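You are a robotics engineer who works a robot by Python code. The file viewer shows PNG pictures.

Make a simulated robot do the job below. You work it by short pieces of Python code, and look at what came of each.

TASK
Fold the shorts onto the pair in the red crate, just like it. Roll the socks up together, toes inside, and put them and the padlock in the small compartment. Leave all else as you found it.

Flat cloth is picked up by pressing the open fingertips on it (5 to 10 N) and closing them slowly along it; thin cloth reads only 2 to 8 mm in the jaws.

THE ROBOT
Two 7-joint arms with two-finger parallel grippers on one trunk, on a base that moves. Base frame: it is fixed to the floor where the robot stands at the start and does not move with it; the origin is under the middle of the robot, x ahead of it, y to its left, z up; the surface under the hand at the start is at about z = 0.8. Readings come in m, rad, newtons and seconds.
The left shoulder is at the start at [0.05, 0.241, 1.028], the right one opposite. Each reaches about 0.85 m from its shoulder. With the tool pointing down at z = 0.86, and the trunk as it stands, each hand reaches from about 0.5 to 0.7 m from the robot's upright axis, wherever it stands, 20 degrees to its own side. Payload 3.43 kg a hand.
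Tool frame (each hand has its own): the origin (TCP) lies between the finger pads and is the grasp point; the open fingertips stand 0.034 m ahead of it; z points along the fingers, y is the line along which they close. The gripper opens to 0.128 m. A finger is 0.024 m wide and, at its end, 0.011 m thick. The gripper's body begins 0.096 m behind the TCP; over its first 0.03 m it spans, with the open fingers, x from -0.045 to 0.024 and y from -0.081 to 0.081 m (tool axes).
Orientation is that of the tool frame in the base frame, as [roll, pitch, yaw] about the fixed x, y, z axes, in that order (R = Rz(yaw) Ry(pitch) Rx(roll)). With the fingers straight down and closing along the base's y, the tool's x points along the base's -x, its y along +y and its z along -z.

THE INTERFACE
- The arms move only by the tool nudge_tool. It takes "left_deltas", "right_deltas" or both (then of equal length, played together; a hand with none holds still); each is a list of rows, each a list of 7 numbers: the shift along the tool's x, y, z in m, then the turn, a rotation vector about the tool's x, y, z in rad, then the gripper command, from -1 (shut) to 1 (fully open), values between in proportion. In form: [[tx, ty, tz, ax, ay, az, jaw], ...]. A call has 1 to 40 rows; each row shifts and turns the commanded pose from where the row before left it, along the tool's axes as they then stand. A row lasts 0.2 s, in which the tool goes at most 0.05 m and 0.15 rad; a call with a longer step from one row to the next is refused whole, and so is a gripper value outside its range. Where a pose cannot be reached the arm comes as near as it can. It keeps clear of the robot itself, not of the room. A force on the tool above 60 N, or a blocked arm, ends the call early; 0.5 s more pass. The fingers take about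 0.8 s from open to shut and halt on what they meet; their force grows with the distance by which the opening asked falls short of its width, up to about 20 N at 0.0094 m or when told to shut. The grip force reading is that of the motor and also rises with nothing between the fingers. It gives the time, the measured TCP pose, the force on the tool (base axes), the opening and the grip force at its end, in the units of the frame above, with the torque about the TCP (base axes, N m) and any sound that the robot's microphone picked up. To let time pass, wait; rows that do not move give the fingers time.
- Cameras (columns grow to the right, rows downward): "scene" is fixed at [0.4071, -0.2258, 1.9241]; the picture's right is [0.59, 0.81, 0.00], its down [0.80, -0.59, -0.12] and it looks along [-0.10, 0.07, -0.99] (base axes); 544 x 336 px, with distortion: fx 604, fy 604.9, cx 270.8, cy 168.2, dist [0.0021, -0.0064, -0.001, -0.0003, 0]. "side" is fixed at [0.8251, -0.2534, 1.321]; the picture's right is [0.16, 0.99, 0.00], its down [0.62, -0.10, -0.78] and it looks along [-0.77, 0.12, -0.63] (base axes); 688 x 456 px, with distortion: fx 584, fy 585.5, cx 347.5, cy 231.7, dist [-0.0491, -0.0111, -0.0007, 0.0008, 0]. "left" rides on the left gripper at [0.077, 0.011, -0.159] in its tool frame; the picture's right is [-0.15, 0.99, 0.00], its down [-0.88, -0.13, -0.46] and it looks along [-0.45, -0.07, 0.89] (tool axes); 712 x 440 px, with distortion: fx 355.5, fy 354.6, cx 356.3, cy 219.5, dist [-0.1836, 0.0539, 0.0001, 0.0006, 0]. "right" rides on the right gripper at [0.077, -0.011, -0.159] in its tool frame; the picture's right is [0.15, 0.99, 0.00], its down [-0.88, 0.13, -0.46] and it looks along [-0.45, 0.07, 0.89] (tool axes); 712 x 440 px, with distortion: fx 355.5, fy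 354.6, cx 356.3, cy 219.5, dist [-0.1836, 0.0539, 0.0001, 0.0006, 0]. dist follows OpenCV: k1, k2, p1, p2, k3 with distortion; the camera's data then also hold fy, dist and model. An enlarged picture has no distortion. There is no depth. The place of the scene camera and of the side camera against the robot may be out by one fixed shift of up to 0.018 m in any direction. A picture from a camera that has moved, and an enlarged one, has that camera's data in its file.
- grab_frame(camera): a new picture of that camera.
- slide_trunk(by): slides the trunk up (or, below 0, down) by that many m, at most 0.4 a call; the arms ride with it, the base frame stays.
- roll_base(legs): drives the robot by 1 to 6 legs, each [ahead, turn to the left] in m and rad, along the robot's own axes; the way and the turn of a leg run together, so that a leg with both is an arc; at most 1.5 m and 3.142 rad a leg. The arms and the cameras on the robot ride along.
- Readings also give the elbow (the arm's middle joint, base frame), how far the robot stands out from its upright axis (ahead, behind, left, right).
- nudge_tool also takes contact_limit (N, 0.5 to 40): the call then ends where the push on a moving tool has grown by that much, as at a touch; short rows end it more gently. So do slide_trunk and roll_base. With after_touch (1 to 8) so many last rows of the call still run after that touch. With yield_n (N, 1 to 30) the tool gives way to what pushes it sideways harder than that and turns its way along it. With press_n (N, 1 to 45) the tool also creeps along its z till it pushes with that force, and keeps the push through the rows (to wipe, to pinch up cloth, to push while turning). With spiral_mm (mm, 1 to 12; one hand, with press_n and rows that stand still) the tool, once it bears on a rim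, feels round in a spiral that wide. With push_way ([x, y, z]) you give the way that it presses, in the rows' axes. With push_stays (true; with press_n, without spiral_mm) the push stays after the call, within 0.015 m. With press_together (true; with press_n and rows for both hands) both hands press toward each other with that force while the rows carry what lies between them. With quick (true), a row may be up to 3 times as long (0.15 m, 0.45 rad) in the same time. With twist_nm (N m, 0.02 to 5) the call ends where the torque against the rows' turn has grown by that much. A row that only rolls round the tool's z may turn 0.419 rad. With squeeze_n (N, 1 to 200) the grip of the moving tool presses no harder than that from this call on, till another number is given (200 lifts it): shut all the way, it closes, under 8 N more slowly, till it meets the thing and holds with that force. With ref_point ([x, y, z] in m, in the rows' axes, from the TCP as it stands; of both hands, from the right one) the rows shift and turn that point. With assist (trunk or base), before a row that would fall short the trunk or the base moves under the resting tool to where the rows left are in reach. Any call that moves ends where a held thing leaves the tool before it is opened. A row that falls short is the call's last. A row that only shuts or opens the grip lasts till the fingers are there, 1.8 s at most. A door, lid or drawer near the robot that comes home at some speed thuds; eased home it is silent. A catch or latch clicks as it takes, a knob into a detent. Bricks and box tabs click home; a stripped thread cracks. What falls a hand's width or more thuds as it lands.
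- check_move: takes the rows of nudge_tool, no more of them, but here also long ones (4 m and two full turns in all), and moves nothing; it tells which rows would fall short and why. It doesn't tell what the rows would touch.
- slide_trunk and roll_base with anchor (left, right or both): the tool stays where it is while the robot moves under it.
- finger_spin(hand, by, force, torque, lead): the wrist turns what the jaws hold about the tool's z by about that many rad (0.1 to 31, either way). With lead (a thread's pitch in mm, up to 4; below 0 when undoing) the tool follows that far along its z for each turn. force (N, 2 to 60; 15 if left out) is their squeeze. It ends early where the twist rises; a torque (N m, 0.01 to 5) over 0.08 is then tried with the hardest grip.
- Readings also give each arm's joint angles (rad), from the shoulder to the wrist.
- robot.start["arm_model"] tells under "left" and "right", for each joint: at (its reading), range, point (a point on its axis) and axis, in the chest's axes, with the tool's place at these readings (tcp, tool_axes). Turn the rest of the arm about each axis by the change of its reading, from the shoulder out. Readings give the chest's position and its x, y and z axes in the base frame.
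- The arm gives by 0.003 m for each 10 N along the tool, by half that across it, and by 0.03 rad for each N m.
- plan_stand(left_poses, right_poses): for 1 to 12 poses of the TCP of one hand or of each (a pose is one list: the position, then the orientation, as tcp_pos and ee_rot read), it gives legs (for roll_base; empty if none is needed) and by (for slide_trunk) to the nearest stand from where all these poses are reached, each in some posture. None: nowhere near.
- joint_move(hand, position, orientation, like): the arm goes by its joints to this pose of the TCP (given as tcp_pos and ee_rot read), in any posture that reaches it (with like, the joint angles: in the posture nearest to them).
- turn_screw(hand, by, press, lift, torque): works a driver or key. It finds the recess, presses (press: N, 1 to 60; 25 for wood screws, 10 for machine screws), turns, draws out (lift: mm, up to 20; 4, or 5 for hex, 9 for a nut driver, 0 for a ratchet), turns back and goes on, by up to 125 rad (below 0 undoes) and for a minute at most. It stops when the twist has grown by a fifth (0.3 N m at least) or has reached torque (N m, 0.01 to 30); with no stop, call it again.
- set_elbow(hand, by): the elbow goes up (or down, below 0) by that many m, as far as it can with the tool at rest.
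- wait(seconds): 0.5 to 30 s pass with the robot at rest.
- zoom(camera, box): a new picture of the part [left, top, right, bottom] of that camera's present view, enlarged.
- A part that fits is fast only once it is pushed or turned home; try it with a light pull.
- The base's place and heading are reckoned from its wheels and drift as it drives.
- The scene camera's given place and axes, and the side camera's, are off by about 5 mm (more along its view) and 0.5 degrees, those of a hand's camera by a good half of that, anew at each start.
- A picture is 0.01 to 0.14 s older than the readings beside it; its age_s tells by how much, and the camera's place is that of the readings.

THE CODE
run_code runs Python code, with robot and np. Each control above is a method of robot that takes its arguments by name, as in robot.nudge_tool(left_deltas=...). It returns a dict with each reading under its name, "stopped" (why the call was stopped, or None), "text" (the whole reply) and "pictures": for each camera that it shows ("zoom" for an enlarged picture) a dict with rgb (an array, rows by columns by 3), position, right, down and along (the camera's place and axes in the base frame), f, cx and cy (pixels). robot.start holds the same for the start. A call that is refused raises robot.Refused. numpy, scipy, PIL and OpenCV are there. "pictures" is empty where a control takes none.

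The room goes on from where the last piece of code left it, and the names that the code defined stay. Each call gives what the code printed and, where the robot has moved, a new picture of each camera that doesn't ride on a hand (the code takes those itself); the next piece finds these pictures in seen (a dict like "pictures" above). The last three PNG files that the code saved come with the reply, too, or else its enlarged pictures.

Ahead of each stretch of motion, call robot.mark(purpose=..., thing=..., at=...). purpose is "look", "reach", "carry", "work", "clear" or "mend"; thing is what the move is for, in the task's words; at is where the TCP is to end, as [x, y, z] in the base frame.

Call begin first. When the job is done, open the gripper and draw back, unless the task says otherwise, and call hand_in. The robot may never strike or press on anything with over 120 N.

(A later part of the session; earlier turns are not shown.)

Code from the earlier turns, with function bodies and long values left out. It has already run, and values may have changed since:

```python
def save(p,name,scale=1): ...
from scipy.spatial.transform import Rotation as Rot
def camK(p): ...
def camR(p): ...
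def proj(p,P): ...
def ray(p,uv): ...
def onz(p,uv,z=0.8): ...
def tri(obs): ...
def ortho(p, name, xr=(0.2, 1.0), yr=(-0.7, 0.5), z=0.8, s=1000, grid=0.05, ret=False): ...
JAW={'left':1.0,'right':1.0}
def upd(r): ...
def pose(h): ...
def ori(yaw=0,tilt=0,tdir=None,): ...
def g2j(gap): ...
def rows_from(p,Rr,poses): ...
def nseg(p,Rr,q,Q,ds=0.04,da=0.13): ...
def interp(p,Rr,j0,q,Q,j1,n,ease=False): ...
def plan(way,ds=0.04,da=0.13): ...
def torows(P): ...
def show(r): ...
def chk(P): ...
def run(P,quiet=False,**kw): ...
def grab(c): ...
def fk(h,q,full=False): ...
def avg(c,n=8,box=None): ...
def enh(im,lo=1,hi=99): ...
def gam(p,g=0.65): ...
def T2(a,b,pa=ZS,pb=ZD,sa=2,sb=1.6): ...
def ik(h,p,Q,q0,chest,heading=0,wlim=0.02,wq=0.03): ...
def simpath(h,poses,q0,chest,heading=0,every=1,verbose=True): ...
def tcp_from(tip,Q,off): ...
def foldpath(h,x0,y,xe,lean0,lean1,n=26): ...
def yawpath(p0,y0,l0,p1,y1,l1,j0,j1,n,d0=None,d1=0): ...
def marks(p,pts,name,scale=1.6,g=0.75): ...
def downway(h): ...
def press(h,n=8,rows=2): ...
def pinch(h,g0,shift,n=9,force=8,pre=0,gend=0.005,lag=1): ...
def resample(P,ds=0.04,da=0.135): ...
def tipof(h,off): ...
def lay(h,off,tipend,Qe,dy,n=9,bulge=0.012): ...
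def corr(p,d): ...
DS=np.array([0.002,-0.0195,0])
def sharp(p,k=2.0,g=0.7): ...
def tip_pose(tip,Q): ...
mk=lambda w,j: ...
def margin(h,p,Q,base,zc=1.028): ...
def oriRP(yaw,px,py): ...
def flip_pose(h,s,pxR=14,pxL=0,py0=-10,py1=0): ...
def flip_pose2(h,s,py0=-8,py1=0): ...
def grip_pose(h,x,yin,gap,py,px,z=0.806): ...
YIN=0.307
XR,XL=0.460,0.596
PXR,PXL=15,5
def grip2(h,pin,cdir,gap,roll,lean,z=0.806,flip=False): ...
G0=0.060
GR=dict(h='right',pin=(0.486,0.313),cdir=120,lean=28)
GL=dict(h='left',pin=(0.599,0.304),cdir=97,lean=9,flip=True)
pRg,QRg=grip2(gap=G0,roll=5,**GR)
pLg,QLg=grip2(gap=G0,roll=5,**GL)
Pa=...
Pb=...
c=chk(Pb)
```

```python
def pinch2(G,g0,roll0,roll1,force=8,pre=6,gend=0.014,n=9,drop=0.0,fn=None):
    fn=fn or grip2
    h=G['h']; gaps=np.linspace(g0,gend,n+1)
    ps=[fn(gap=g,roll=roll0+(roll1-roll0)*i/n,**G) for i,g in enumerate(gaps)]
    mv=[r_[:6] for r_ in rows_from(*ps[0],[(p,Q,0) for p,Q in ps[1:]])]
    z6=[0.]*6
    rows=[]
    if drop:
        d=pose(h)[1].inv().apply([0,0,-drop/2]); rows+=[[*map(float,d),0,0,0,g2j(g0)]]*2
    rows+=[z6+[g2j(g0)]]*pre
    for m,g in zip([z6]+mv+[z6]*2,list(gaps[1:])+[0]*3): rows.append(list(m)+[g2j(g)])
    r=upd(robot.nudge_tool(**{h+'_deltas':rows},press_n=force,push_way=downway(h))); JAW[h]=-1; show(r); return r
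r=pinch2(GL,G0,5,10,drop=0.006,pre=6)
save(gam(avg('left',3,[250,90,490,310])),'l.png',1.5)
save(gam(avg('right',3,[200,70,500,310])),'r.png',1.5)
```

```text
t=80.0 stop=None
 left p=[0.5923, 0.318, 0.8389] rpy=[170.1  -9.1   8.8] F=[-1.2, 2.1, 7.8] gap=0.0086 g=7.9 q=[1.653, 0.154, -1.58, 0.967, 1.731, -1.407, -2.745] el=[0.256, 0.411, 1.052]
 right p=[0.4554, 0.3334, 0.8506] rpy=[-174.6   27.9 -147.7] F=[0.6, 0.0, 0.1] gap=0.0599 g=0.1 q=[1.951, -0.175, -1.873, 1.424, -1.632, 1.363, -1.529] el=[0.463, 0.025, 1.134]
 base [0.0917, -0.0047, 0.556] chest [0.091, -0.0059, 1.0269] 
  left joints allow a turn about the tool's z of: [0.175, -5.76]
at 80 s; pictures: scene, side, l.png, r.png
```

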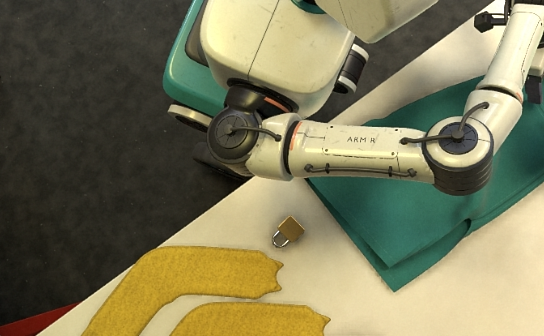

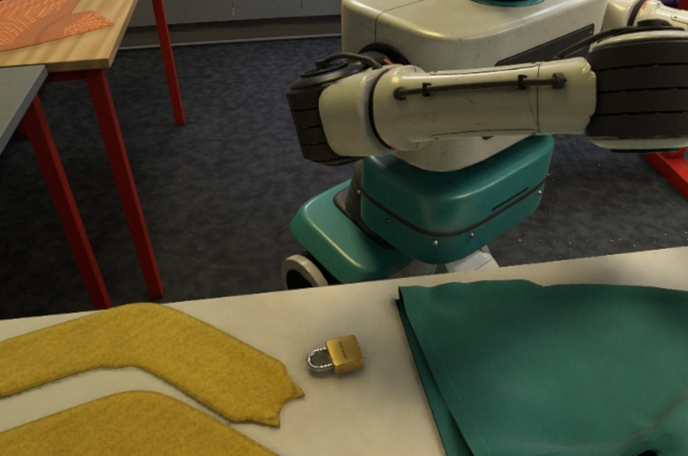

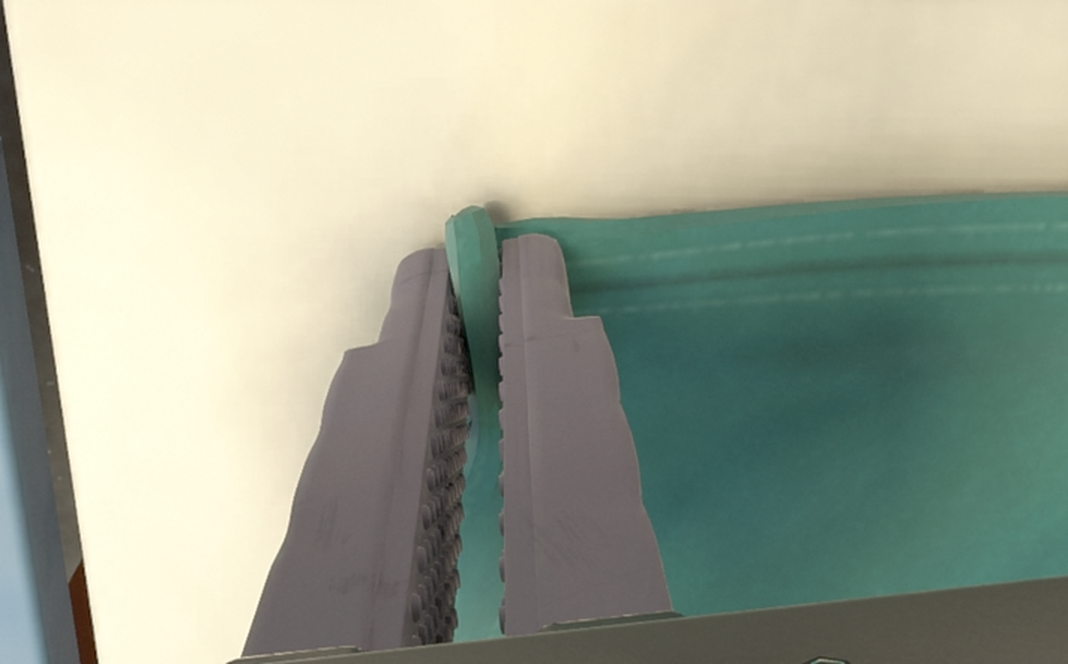

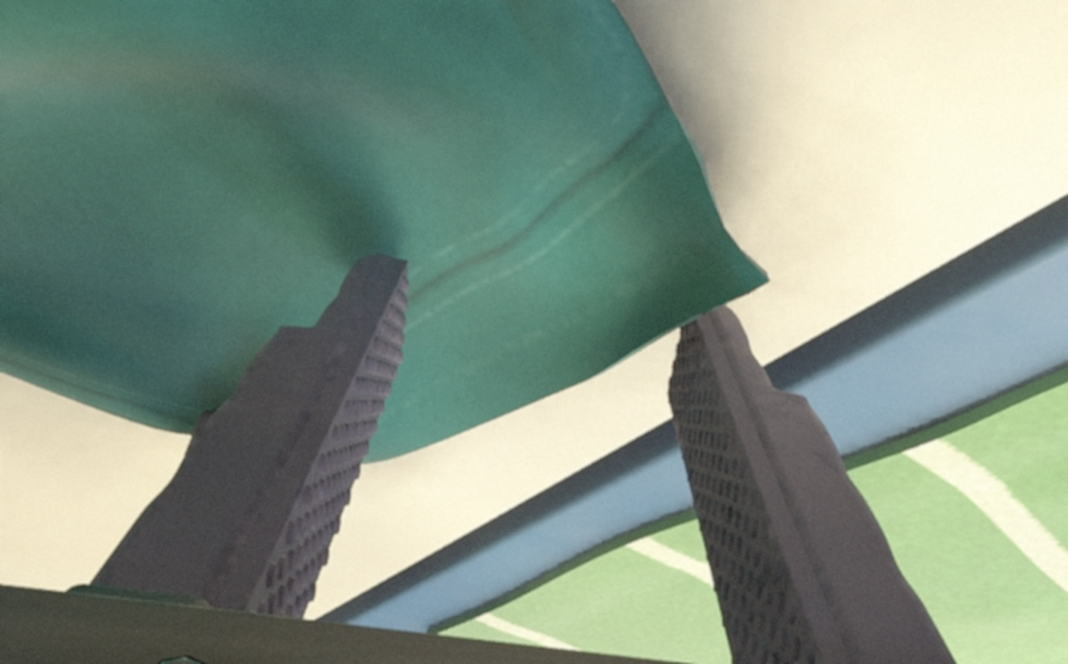

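```python
Rz_=avg('right',3)
print(onz(Rz_,[(459,149),(420,180)],0.812))
GR['pin']=(0.492,0.315)
p,Q=grip2(gap=G0,roll=5,**GR)
r=run(plan({'right':[(p+[0,0,0.006],Q,None)]}),quiet=True)
r=pinch2(GR,G0,5,10,pre=6)
save(gam(avg('right',3,[200,70,500,310])),'r.png',1.5)
save(gam(avg('left',3)),'l.png',1.5)
```

```text
[[0.4143 0.3636 0.812 ]
 [0.4464 0.3668 0.812 ]]
t=84.7 stop=None
 left p=[0.5922, 0.3175, 0.8389] rpy=[170.   -9.1   8.8] F=[-0.9, 2.3, 8.2] gap=0.0085 g=8.1 q=[1.651, 0.154, -1.58, 0.967, 1.731, -1.407, -2.745] el=[0.256, 0.411, 1.052]
 right p=[0.4725, 0.3178, 0.8399] rpy=[-168.7   28.2 -144.6] F=[1.6, 2.9, 8.0] gap=0.0065 g=16.6 q=[1.946, -0.176, -1.918, 1.426, -1.642, 1.4, -1.566] el=[0.464, 0.026, 1.131]
 base [0.0917, -0.0047, 0.556] chest [0.0907, -0.0062, 1.027] 
  right joints allow a turn about the tool's z of: [2.618, -1.396]
at 85 s; pictures: scene, side, r.png, l.png
```

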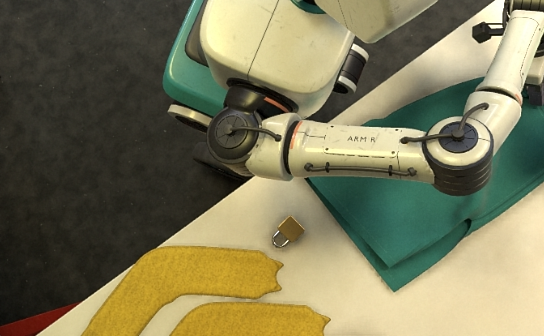

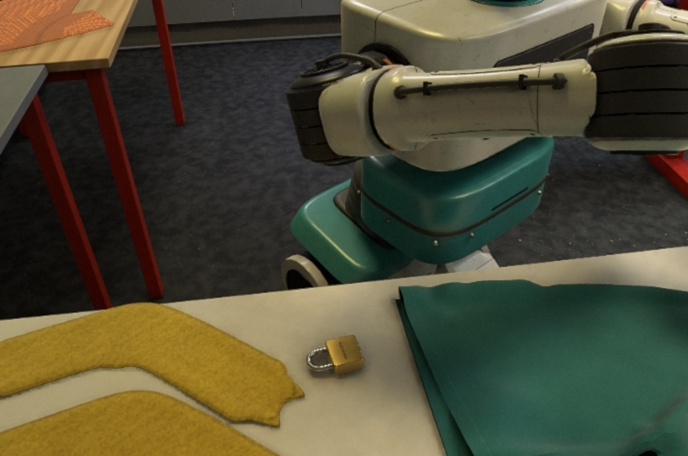

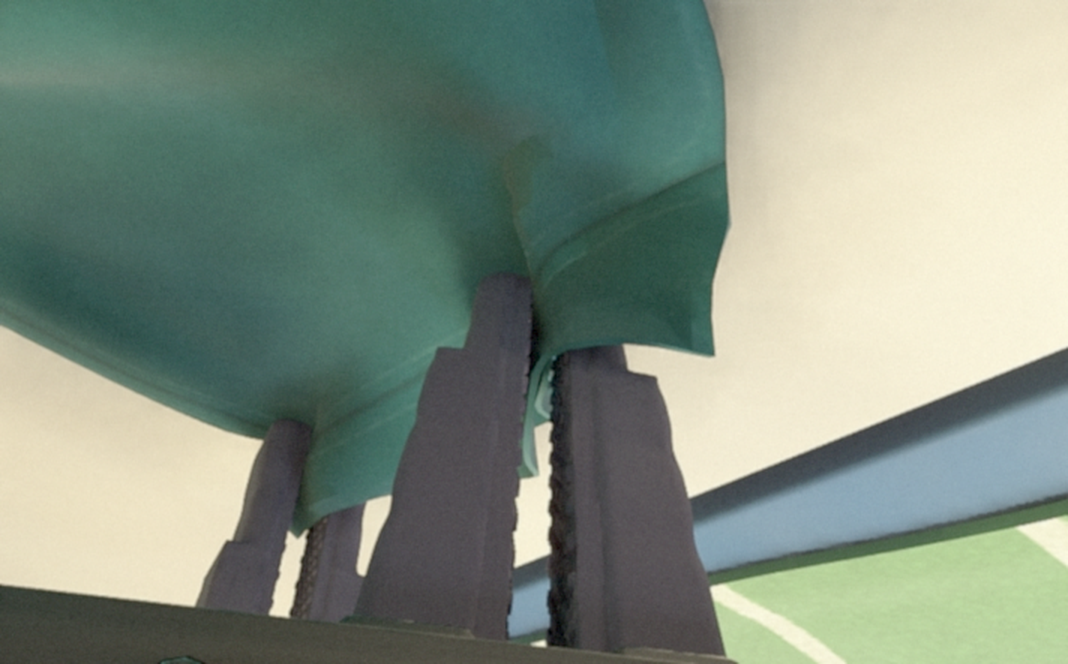

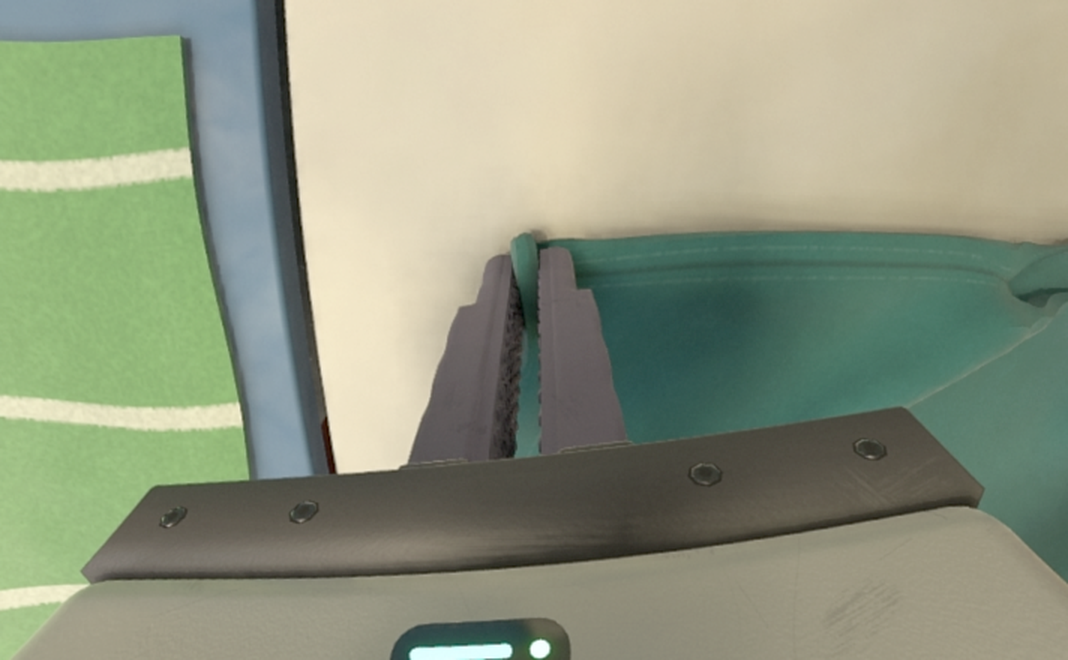

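```python
E3=np.array([0,0,0.034])
T0={h:tipof(h,E3) for h in('left','right')}; Q0f={h:pose(h)[1] for h in('left','right')}
print(T0)
YH=0.076
def flip3(h,s):
    t=T0[h].copy(); rad=t[1]-YH
    t[1]=YH+rad*(1-2*s); u=abs(1-2*s)
    t[2]=0.808+0.236*(1-np.sqrt(u*u+0.003))+0.018*np.sqrt(max(0,np.sin(np.pi*s)))*min(1,3*u)+0.02*s+0.0004
    b=np.sin(np.pi*min(1,s/0.95))
    if h=='left': D=Rot.from_euler('x',12*s,degrees=True)*Rot.from_euler('y',-10*b,degrees=True)
    else: D=Rot.from_euler('x',10*s,degrees=True)*Rot.from_euler('y',0*b,degrees=True)
    Q=D*Q0f[h]
    return t-Q.apply(E3),Q,-1
ss=np.linspace(0,0.5,16)[1:]
Pf={h:[flip3(h,s) for s in ss] for h in('left','right')}
c=chk(Pf)
for hd in(32,20,10,0,-10,-15):
    base=(0.091,-0.006,hd)
    print(hd,'R',' '.join('%5.2f'%margin('right',*flip3('right',s)[:2],base)[0] for s in np.linspace(0,1,11)),' L',' '.join('%5.2f'%margin('left',*flip3('left',s)[:2],base)[0] for s in np.linspace(0,1,11)))
```

```text
{'left': array([0.5983, 0.3125, 0.8058]), 'right': array([0.4892, 0.3215, 0.8105])}
check: left hand would fall short: row 14, 15 (row 14: the arm would meet the robot's body; short by 0.006 m and 0.0 rad; the last pose is in reach with the trunk moved by 0.1 m; with assist the robot looks for a place from which the rows are in reach)
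32 R  0.23  0.37  0.49  0.53  0.42  0.33  0.33  0.13 -0.07 -0.22 -0.26  L  0.48  0.46  0.39  0.29  0.16 -0.00 -0.15 -0.34 -0.09 -0.23 -0.37
20 R -0.03  0.14  0.30  0.46  0.49  0.45  0.45  0.26  0.06 -0.10 -0.17  L  0.80  0.76  0.69  0.59  0.46  0.30  0.16  0.01 -0.20 -0.07 -0.22
10 R -0.25 -0.05  0.12  0.30  0.47  0.52  0.54  0.37  0.18  0.03 -0.05  L  0.88  0.82  0.75  0.66  0.61  0.51  0.40  0.25  0.07 -0.15 -0.07
0 R -0.48 -0.24 -0.05  0.14  0.32  0.49  0.60  0.50  0.31  0.17  0.09  L  0.81  0.73  0.65  0.61  0.56  0.51  0.54  0.46  0.32  0.13 -0.08
-10 R -0.74 -0.43 -0.21 -0.01  0.17  0.34  0.51  0.62  0.44  0.31  0.25  L  0.66  0.60  0.52  0.49  0.47  0.45  0.49  0.56  0.52  0.39  0.21
-15 R -0.04 -0.52 -0.29 -0.09  0.10  0.27  0.43  0.60  0.51  0.39  0.32  L  0.50  0.46  0.46  0.42  0.42  0.39  0.47  0.55  0.60  0.49  0.35
at 85 s; pictures: scene, side
```

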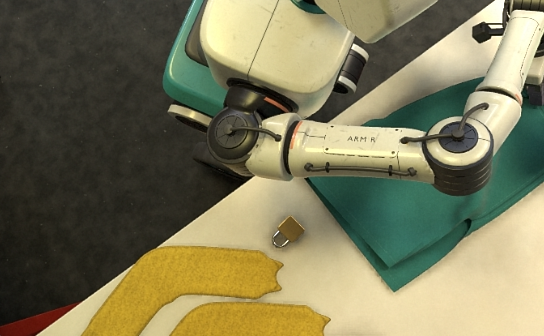

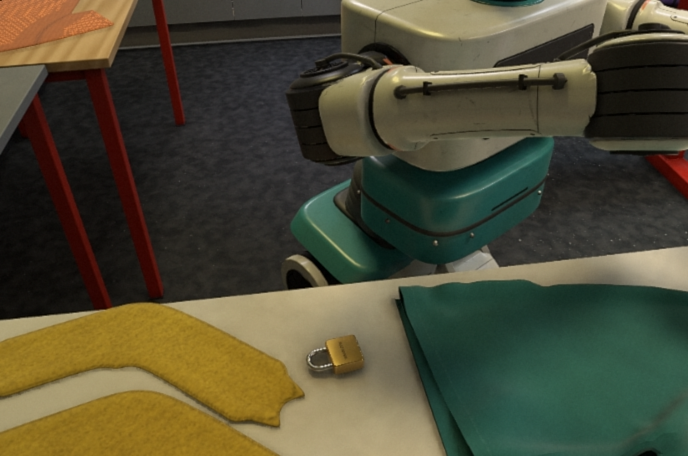

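```python
robot.mark(purpose='work',thing='the shorts (fold the waist over the legs)',at=flip3('right',1)[0].round(3).tolist())
r=run({h:Pf[h][:12] for h in Pf})
save(gam(avg('right',3)),'r.png',1.5)
save(gam(avg('left',3)),'l.png',1.5)
```

```text
t=87.6 stop=None
 left p=[0.587, 0.1252, 1.0414] rpy=[173.3 -18.7   7.5] F=[0.8, 0.6, -1.8] gap=0.0076 g=6.5 q=[2.04, -0.175, -1.419, 0.955, 1.777, -1.566, -2.384] el=[0.274, 0.304, 1.166]
 right p=[0.4747, 0.1206, 1.0404] rpy=[-172.1   29.8 -146. ] F=[1.6, 0.6, 0.5] gap=0.0059 g=15.9 q=[2.374, 0.475, -1.607, 2.021, -1.312, 1.662, -1.639] el=[0.4941, -0.187, 1.231]
 base [0.0917, -0.0047, 0.556] chest [0.0917, -0.0056, 1.0267] 
  left joints allow a turn about the tool's z of: [0.524, -5.585] | right joints allow a turn about the tool's z of: [2.094, -1.396]
at 88 s; pictures: scene, side, r.png, l.png
```

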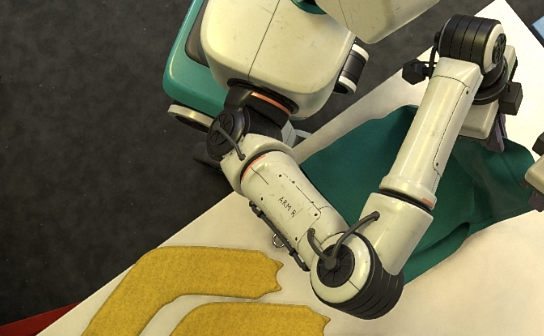

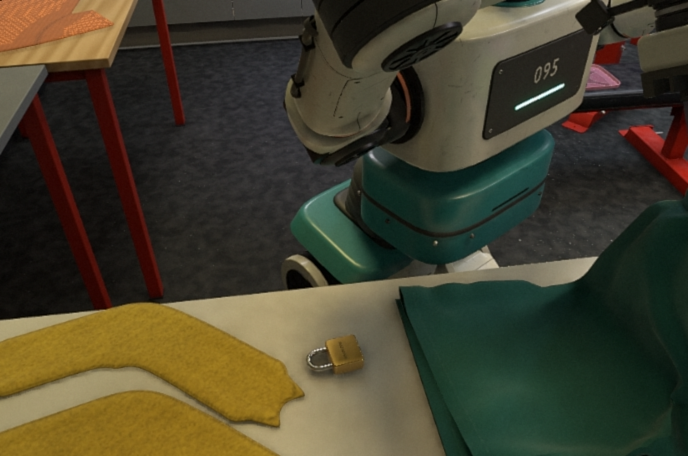

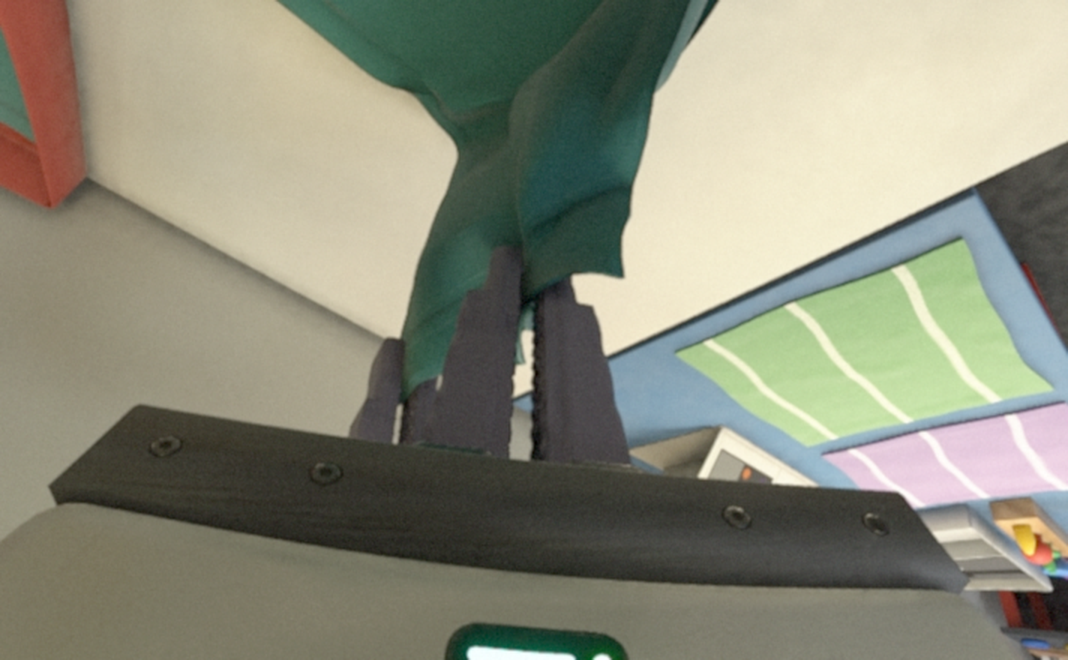

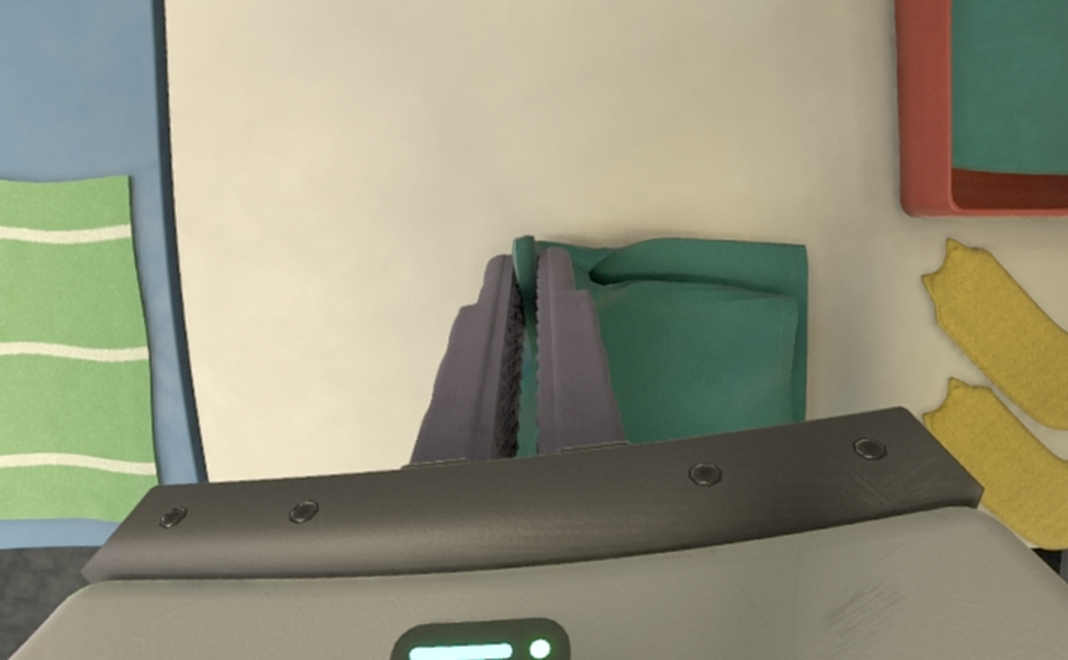

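```python
r=upd(robot.roll_base(legs=[[0.0,float(np.radians(-41))]],anchor='both')); show(r)
Ra=avg('right',3);La=avg('left',3)
save(gam(Ra),'r.png',1.5); save(gam(La),'l.png',1.5)
ss=np.linspace(0.4,0.96,17)[1:]
Pf={h:[flip3(h,s) for s in ss] for h in('left','right')}
c=chk(Pf)
```

```text
t=94.9 stop=None
 left p=[0.5876, 0.124, 1.041] rpy=[173.3 -18.9   7.2] F=[-0.1, -1.4, -0.9] gap=0.0076 g=6.6 q=[2.124, 0.81, -1.496, 1.791, 1.77, -1.74, -1.861] el=[0.406, 0.4, 1.148]
 right p=[0.4755, 0.1197, 1.0402] rpy=[-172.1   29.8 -146.2] F=[0.5, -1.1, -0.9] gap=0.0059 g=15.9 q=[2.26, -0.175, -1.447, 1.492, -1.405, 1.433, -2.11] el=[0.341, -0.217, 1.22]
 base [0.0918, -0.0044, -0.167] chest [0.0916, -0.0058, 1.0264] 
  
check: every row is in reach
at 95 s; pictures: scene, side, r.png, l.png
```

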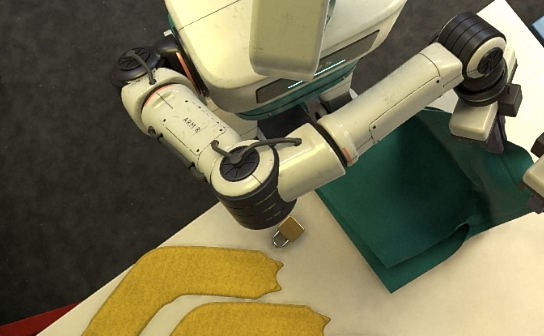

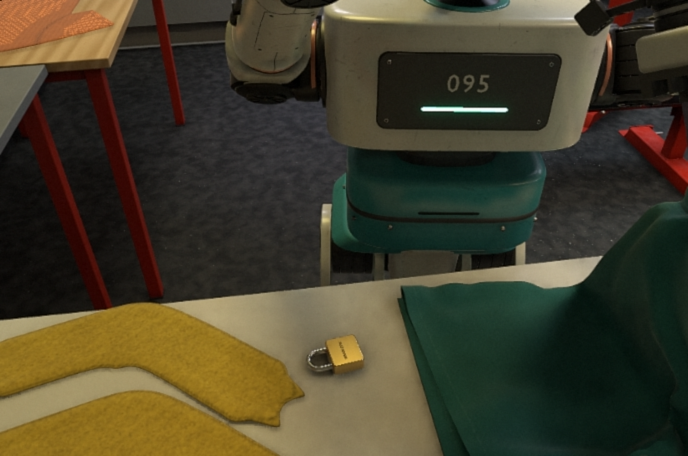

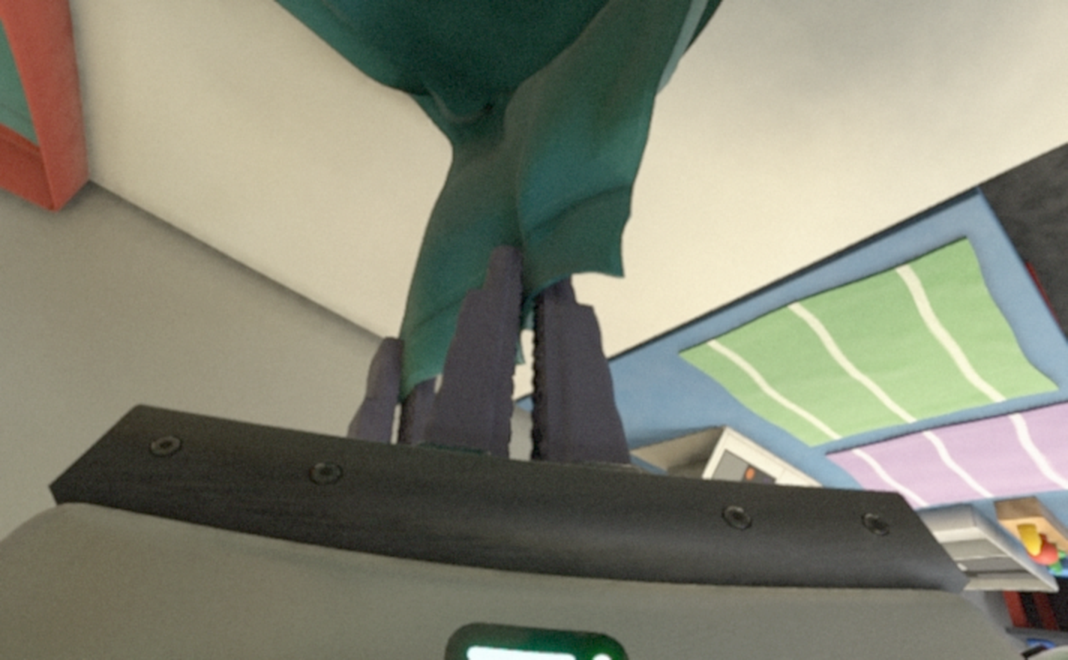

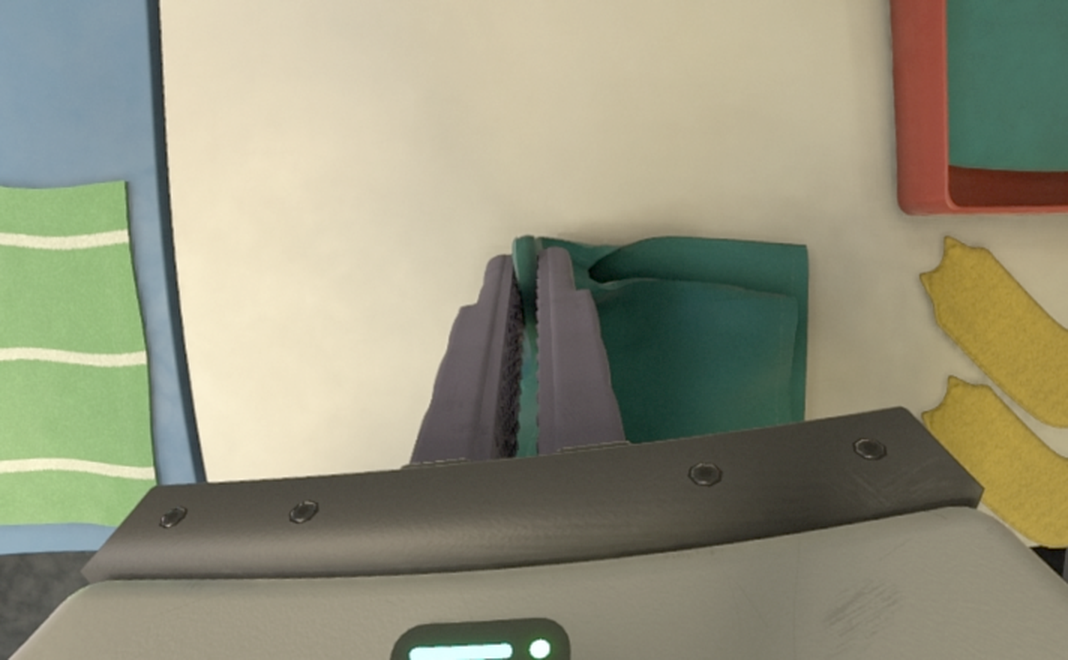

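```python
r=run({h:Pf[h][:15] for h in Pf})
Ra=avg('right',3);La=avg('left',3)
save(gam(Ra),'r.png',1.5); save(gam(La),'l.png',1.5)
Zsc=avg('scene',6,[250,60,520,320]);ortho(sharp(corr(Zsc,DS),0.8,0.9),'b.png',xr=(0.28,0.7),yr=(-0.3,0.25),z=0.812,s=2000)
print(tipof('left',E3),tipof('right',E3))
```

```text
t=98.8 stop=None
 left p=[0.5911, -0.1263, 0.9034] rpy=[-179.2  -11.6    6.8] F=[1.0, -0.2, 0.0] gap=0.0076 g=6.3 q=[1.873, 0.002, -1.642, 1.225, 1.676, -1.607, -1.646] el=[0.47, 0.156, 1.117]
 right p=[0.4726, -0.141, 0.8992] rpy=[-177.7   33.4 -149.1] F=[0.8, 0.0, -0.3] gap=0.0059 g=15.7 q=[1.923, 0.789, -1.646, 2.358, -1.763, 1.187, -2.173] el=[0.283, -0.491, 1.105]
 base [0.0918, -0.0044, -0.167] chest [0.0916, -0.0059, 1.0263] 
  left joints allow a turn about the tool's z of: [1.222, -4.712] | right joints allow a turn about the tool's z of: [5.236, -0.873]
[ 0.5978 -0.125   0.8701] [ 0.4893 -0.1325  0.8708]
at 99 s; pictures: scene, side, r.png, l.png, b.png
```

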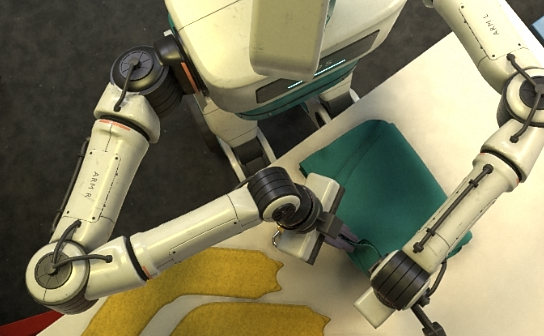

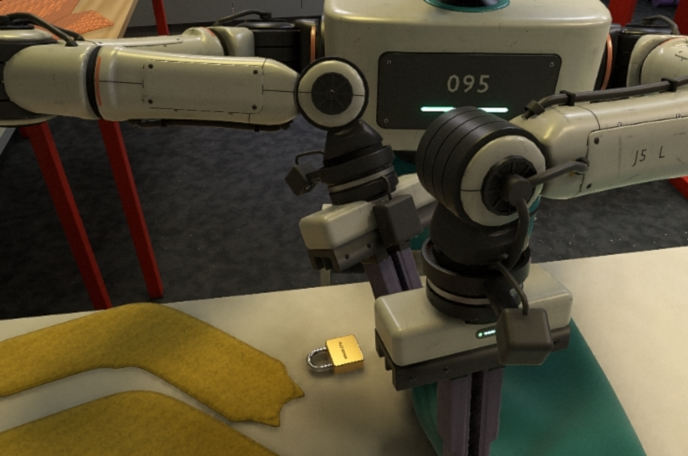

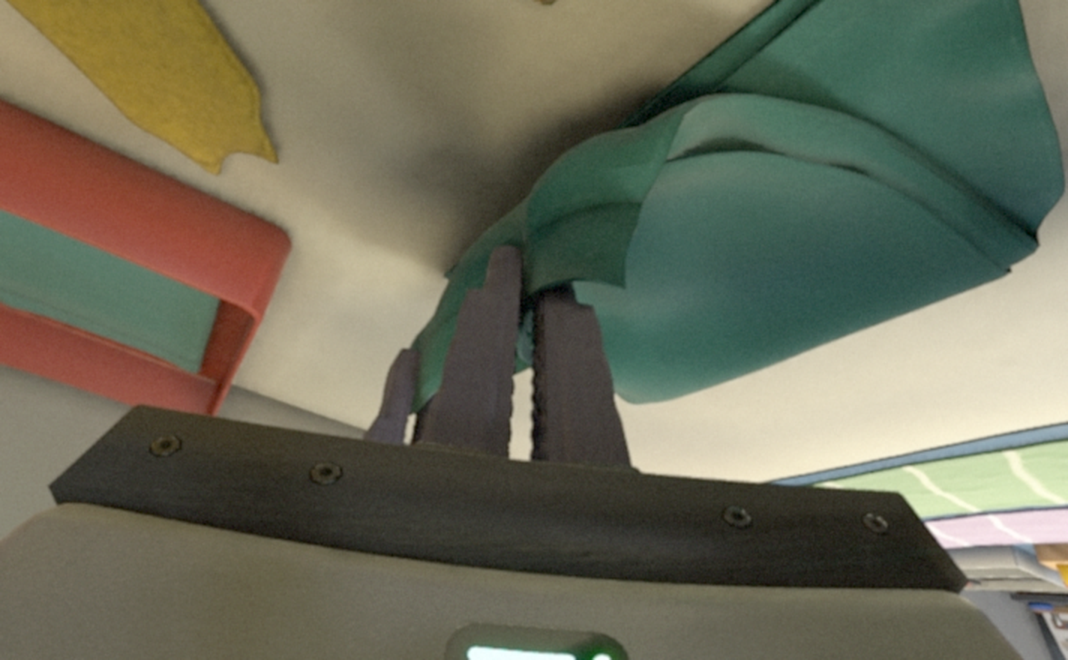

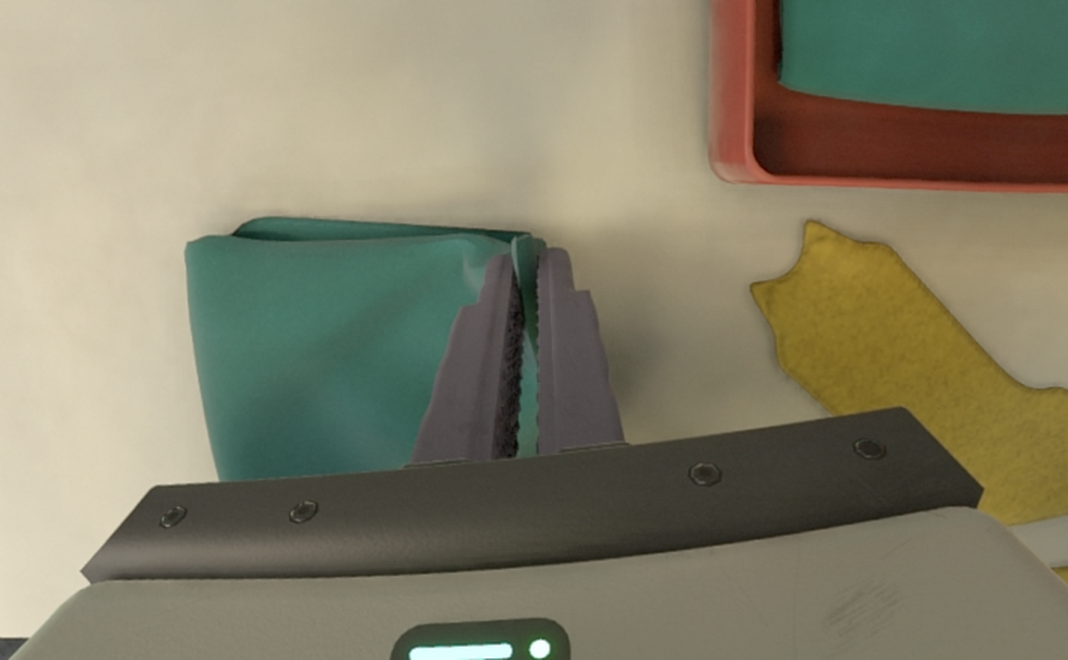

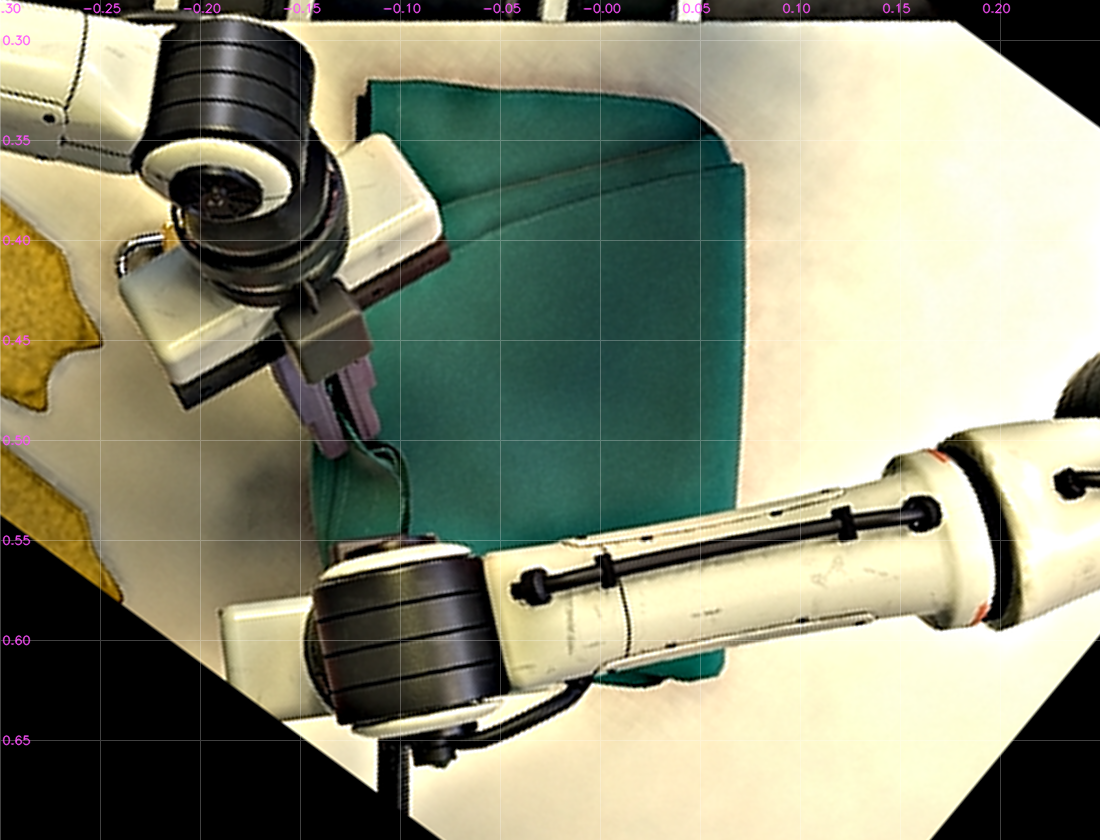

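```python
QLn,QRn=pose('left')[1],pose('right')[1]
def low_pose(xy,zlow,Q,gap):
    """TCP pose with the fingertips' centre over xy and their lowest corner at zlow"""
    cs=[Q.apply([sx*0.011,sy*(gap/2+0.005),0.034])[2] for sx in(-1,1) for sy in(-1,1)]
    c=np.array([xy[0],xy[1],0])-Q.apply(E3); c[2]=zlow-min(cs); return c,Q,(g2j(gap) if gap>0.0099 else -1)
RX=lambda a:Rot.from_euler('x',a,degrees=True)
wl=[low_pose((0.598,-0.145),0.842,RX(2)*QLn,0),low_pose((0.598,-0.156),0.820,RX(2)*QLn,0)]
wr=[low_pose((0.489,-0.153),0.838,RX(2)*QRn,0),low_pose((0.489,-0.164),0.817,RX(2)*QRn,0)]
sl=[low_pose((0.598,-0.156),0.818,RX(2)*QLn,0.03),low_pose((0.598,-0.168),0.813,QLn,0.03),low_pose((0.598,-0.228),0.811,RX(-10)*QLn,0.03),low_pose((0.596,-0.232),0.84,RX(-12)*QLn,0.03)]
sr=[low_pose((0.489,-0.164),0.816,RX(2)*QRn,0.03),low_pose((0.488,-0.176),0.812,QRn,0.03),low_pose((0.484,-0.236),0.810,RX(-6)*QRn,0.03),low_pose((0.484,-0.24),0.84,RX(-6)*QRn,0.03)]
c=chk(plan({'left':wl+sl,'right':wr+sr},ds=0.015))
if 'every row' in c['text']:
    r=run(plan({'left':wl,'right':wr},ds=0.015),quiet=True)
    r=run(plan({'left':sl[:1],'right':sr[:1]},ds=0.015))
    Ra=avg('right',3);La=avg('left',3)
    save(gam(Ra),'r.png',1.5); save(gam(La),'l.png',1.5)
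    save(gam(avg('scene',4,[290,170,430,310])),'a.png',2)
```

```text
check: every row is in reach
t=101.1 stop=None
 left p=[0.5919, -0.1591, 0.8544] rpy=[-177.3  -11.9    6.5] F=[0.3, -2.3, 0.9] gap=0.0297 g=0.0 q=[1.799, -0.136, -1.714, 1.082, 1.641, -1.553, -1.656] el=[0.464, 0.114, 1.093]
 right p=[0.473, -0.1741, 0.8495] rpy=[-179.9   34.  -150.3] F=[-0.1, -1.1, -0.1] gap=0.0301 g=0.0 q=[1.794, 0.942, -1.73, 2.402, -1.918, 1.082, -2.25] el=[0.253, -0.52, 1.067]
 base [0.0918, -0.0044, -0.167] chest [0.0915, -0.0059, 1.0265] 
  left joints allow a turn about the tool's z of: [1.222, -4.712] | right joints allow a turn about the tool's z of: [5.411, -1.047]
at 101 s; pictures: scene, side, r.png, l.png, a.png
```

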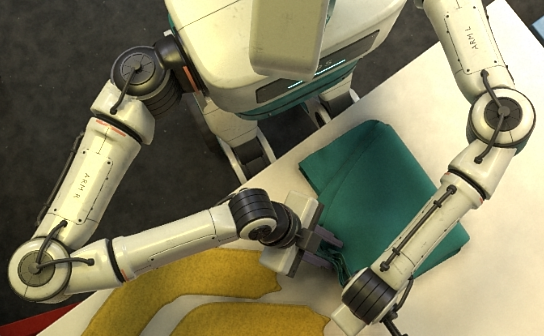

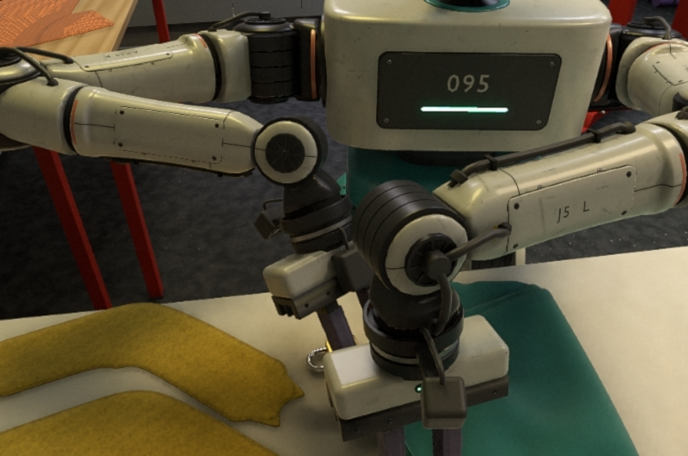

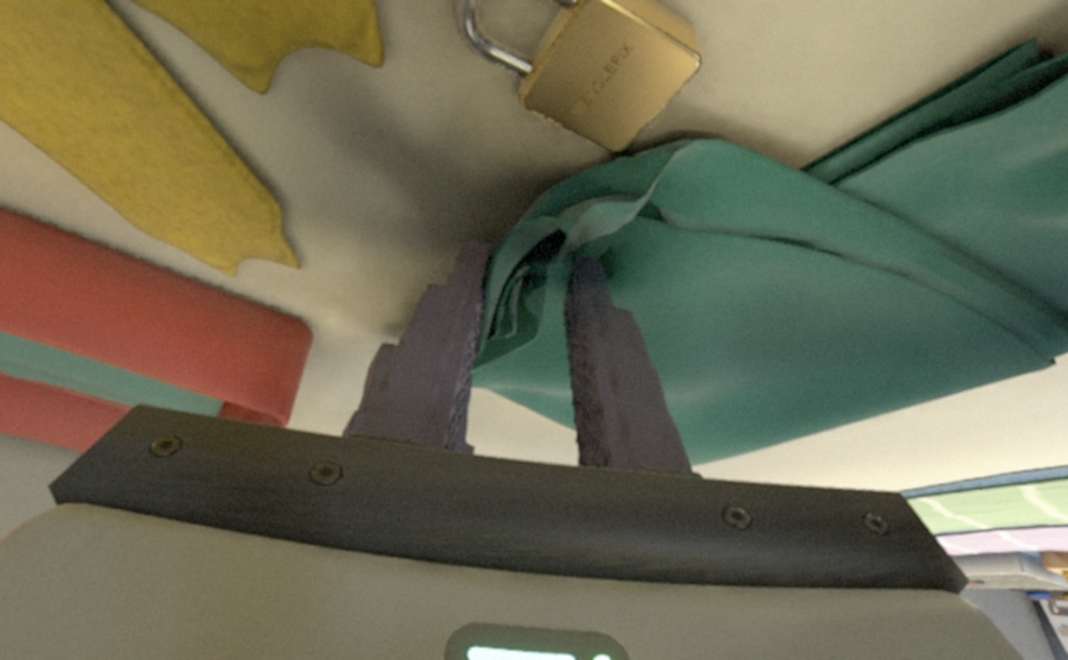

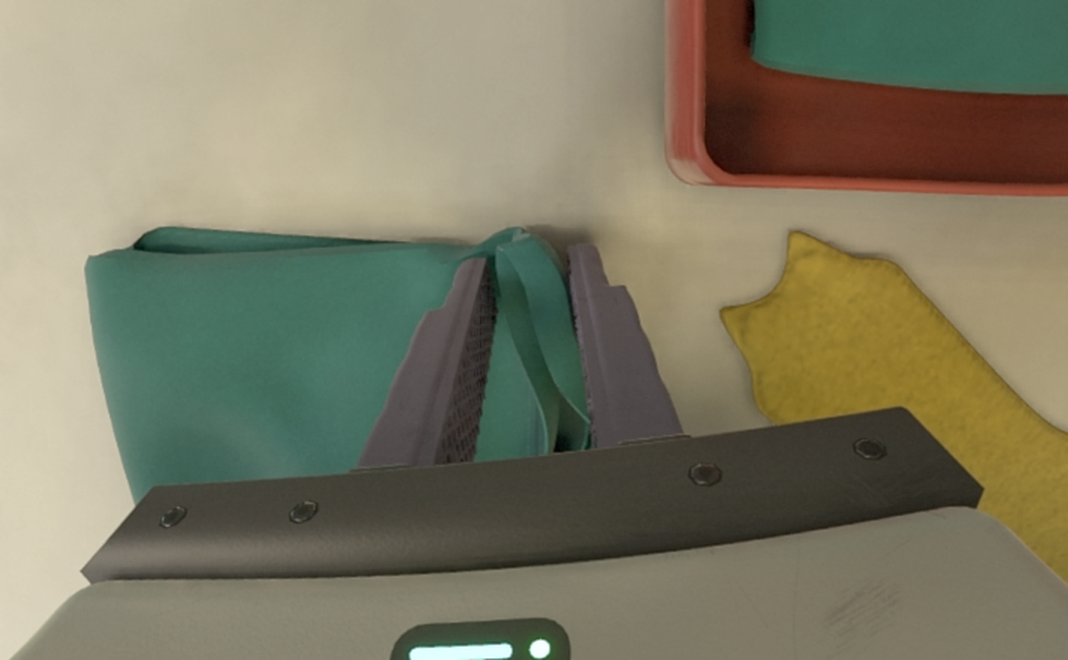

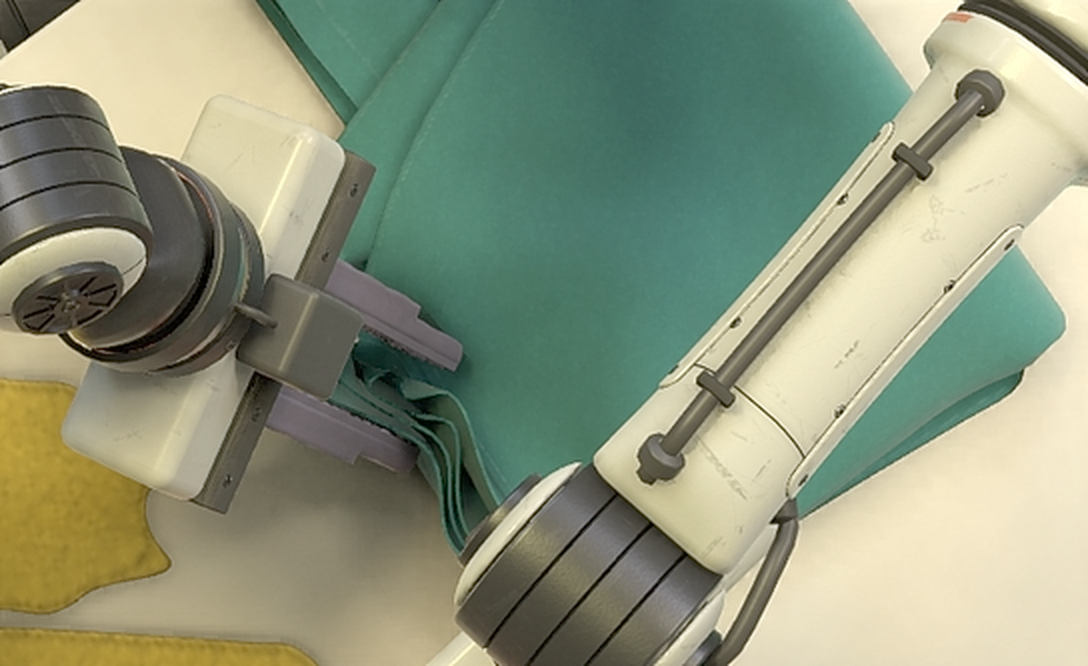

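```python
sl=[low_pose((0.598,-0.170),0.815,QLn,0.03),low_pose((0.598,-0.226),0.812,RX(-10)*QLn,0.03),low_pose((0.596,-0.229),0.845,RX(-12)*QLn,0.03),((0.59,-0.13,0.95),ori(180,8,0),g2j(0.05))]
sr=[low_pose((0.488,-0.178),0.813,QRn,0.03),low_pose((0.484,-0.234),0.811,RX(-6)*QRn,0.03),low_pose((0.484,-0.237),0.845,RX(-6)*QRn,0.03),((0.42,-0.14,0.95),ori(15,12),g2j(0.05))]
P=plan({'left':sl[:2],'right':sr[:2]},ds=0.012); r=run(P,quiet=True)
robot.mark(purpose='clear',thing='the shorts',at=[0.42,-0.14,0.95])
P=plan({'left':sl[2:],'right':sr[2:]},ds=0.03); c=chk(P)
if 'every row' in c['text']: r=run(P)
Ra=avg('right',3);La=avg('left',3)
save(gam(Ra),'r.png',1.5); save(gam(La),'l.png',1.5)
Zsc=avg('scene',6,[250,60,520,320]);ortho(sharp(corr(Zsc,DS),0.8,0.9),'b.png',xr=(0.28,0.7),yr=(-0.3,0.25),z=0.812,s=2000)
```

```text
check: every row is in reach
t=104.9 stop=None
 left p=[0.5908, -0.129, 0.9496] rpy=[179.6  -7.8   0.1] F=[0.7, 0.2, 0.2] gap=0.0497 g=0.0 q=[1.922, -0.007, -1.574, 1.112, 1.761, -1.674, -1.848] el=[0.464, 0.154, 1.133]
 right p=[0.4196, -0.1402, 0.95] rpy=[-179.8   11.8 -165.2] F=[1.6, 0.3, -1.6] gap=0.0506 g=0.1 q=[2.122, 0.59, -1.573, 2.14, -1.21, 1.496, -2.007] el=[0.301, -0.443, 1.168]
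 base [0.0918, -0.0044, -0.167] chest [0.0915, -0.006, 1.027] 
  left joints allow a turn about the tool's z of: [1.047, -5.061] | right joints allow a turn about the tool's z of: [5.585, -1.047]
at 105 s; pictures: scene, side, r.png, l.png, b.png
```

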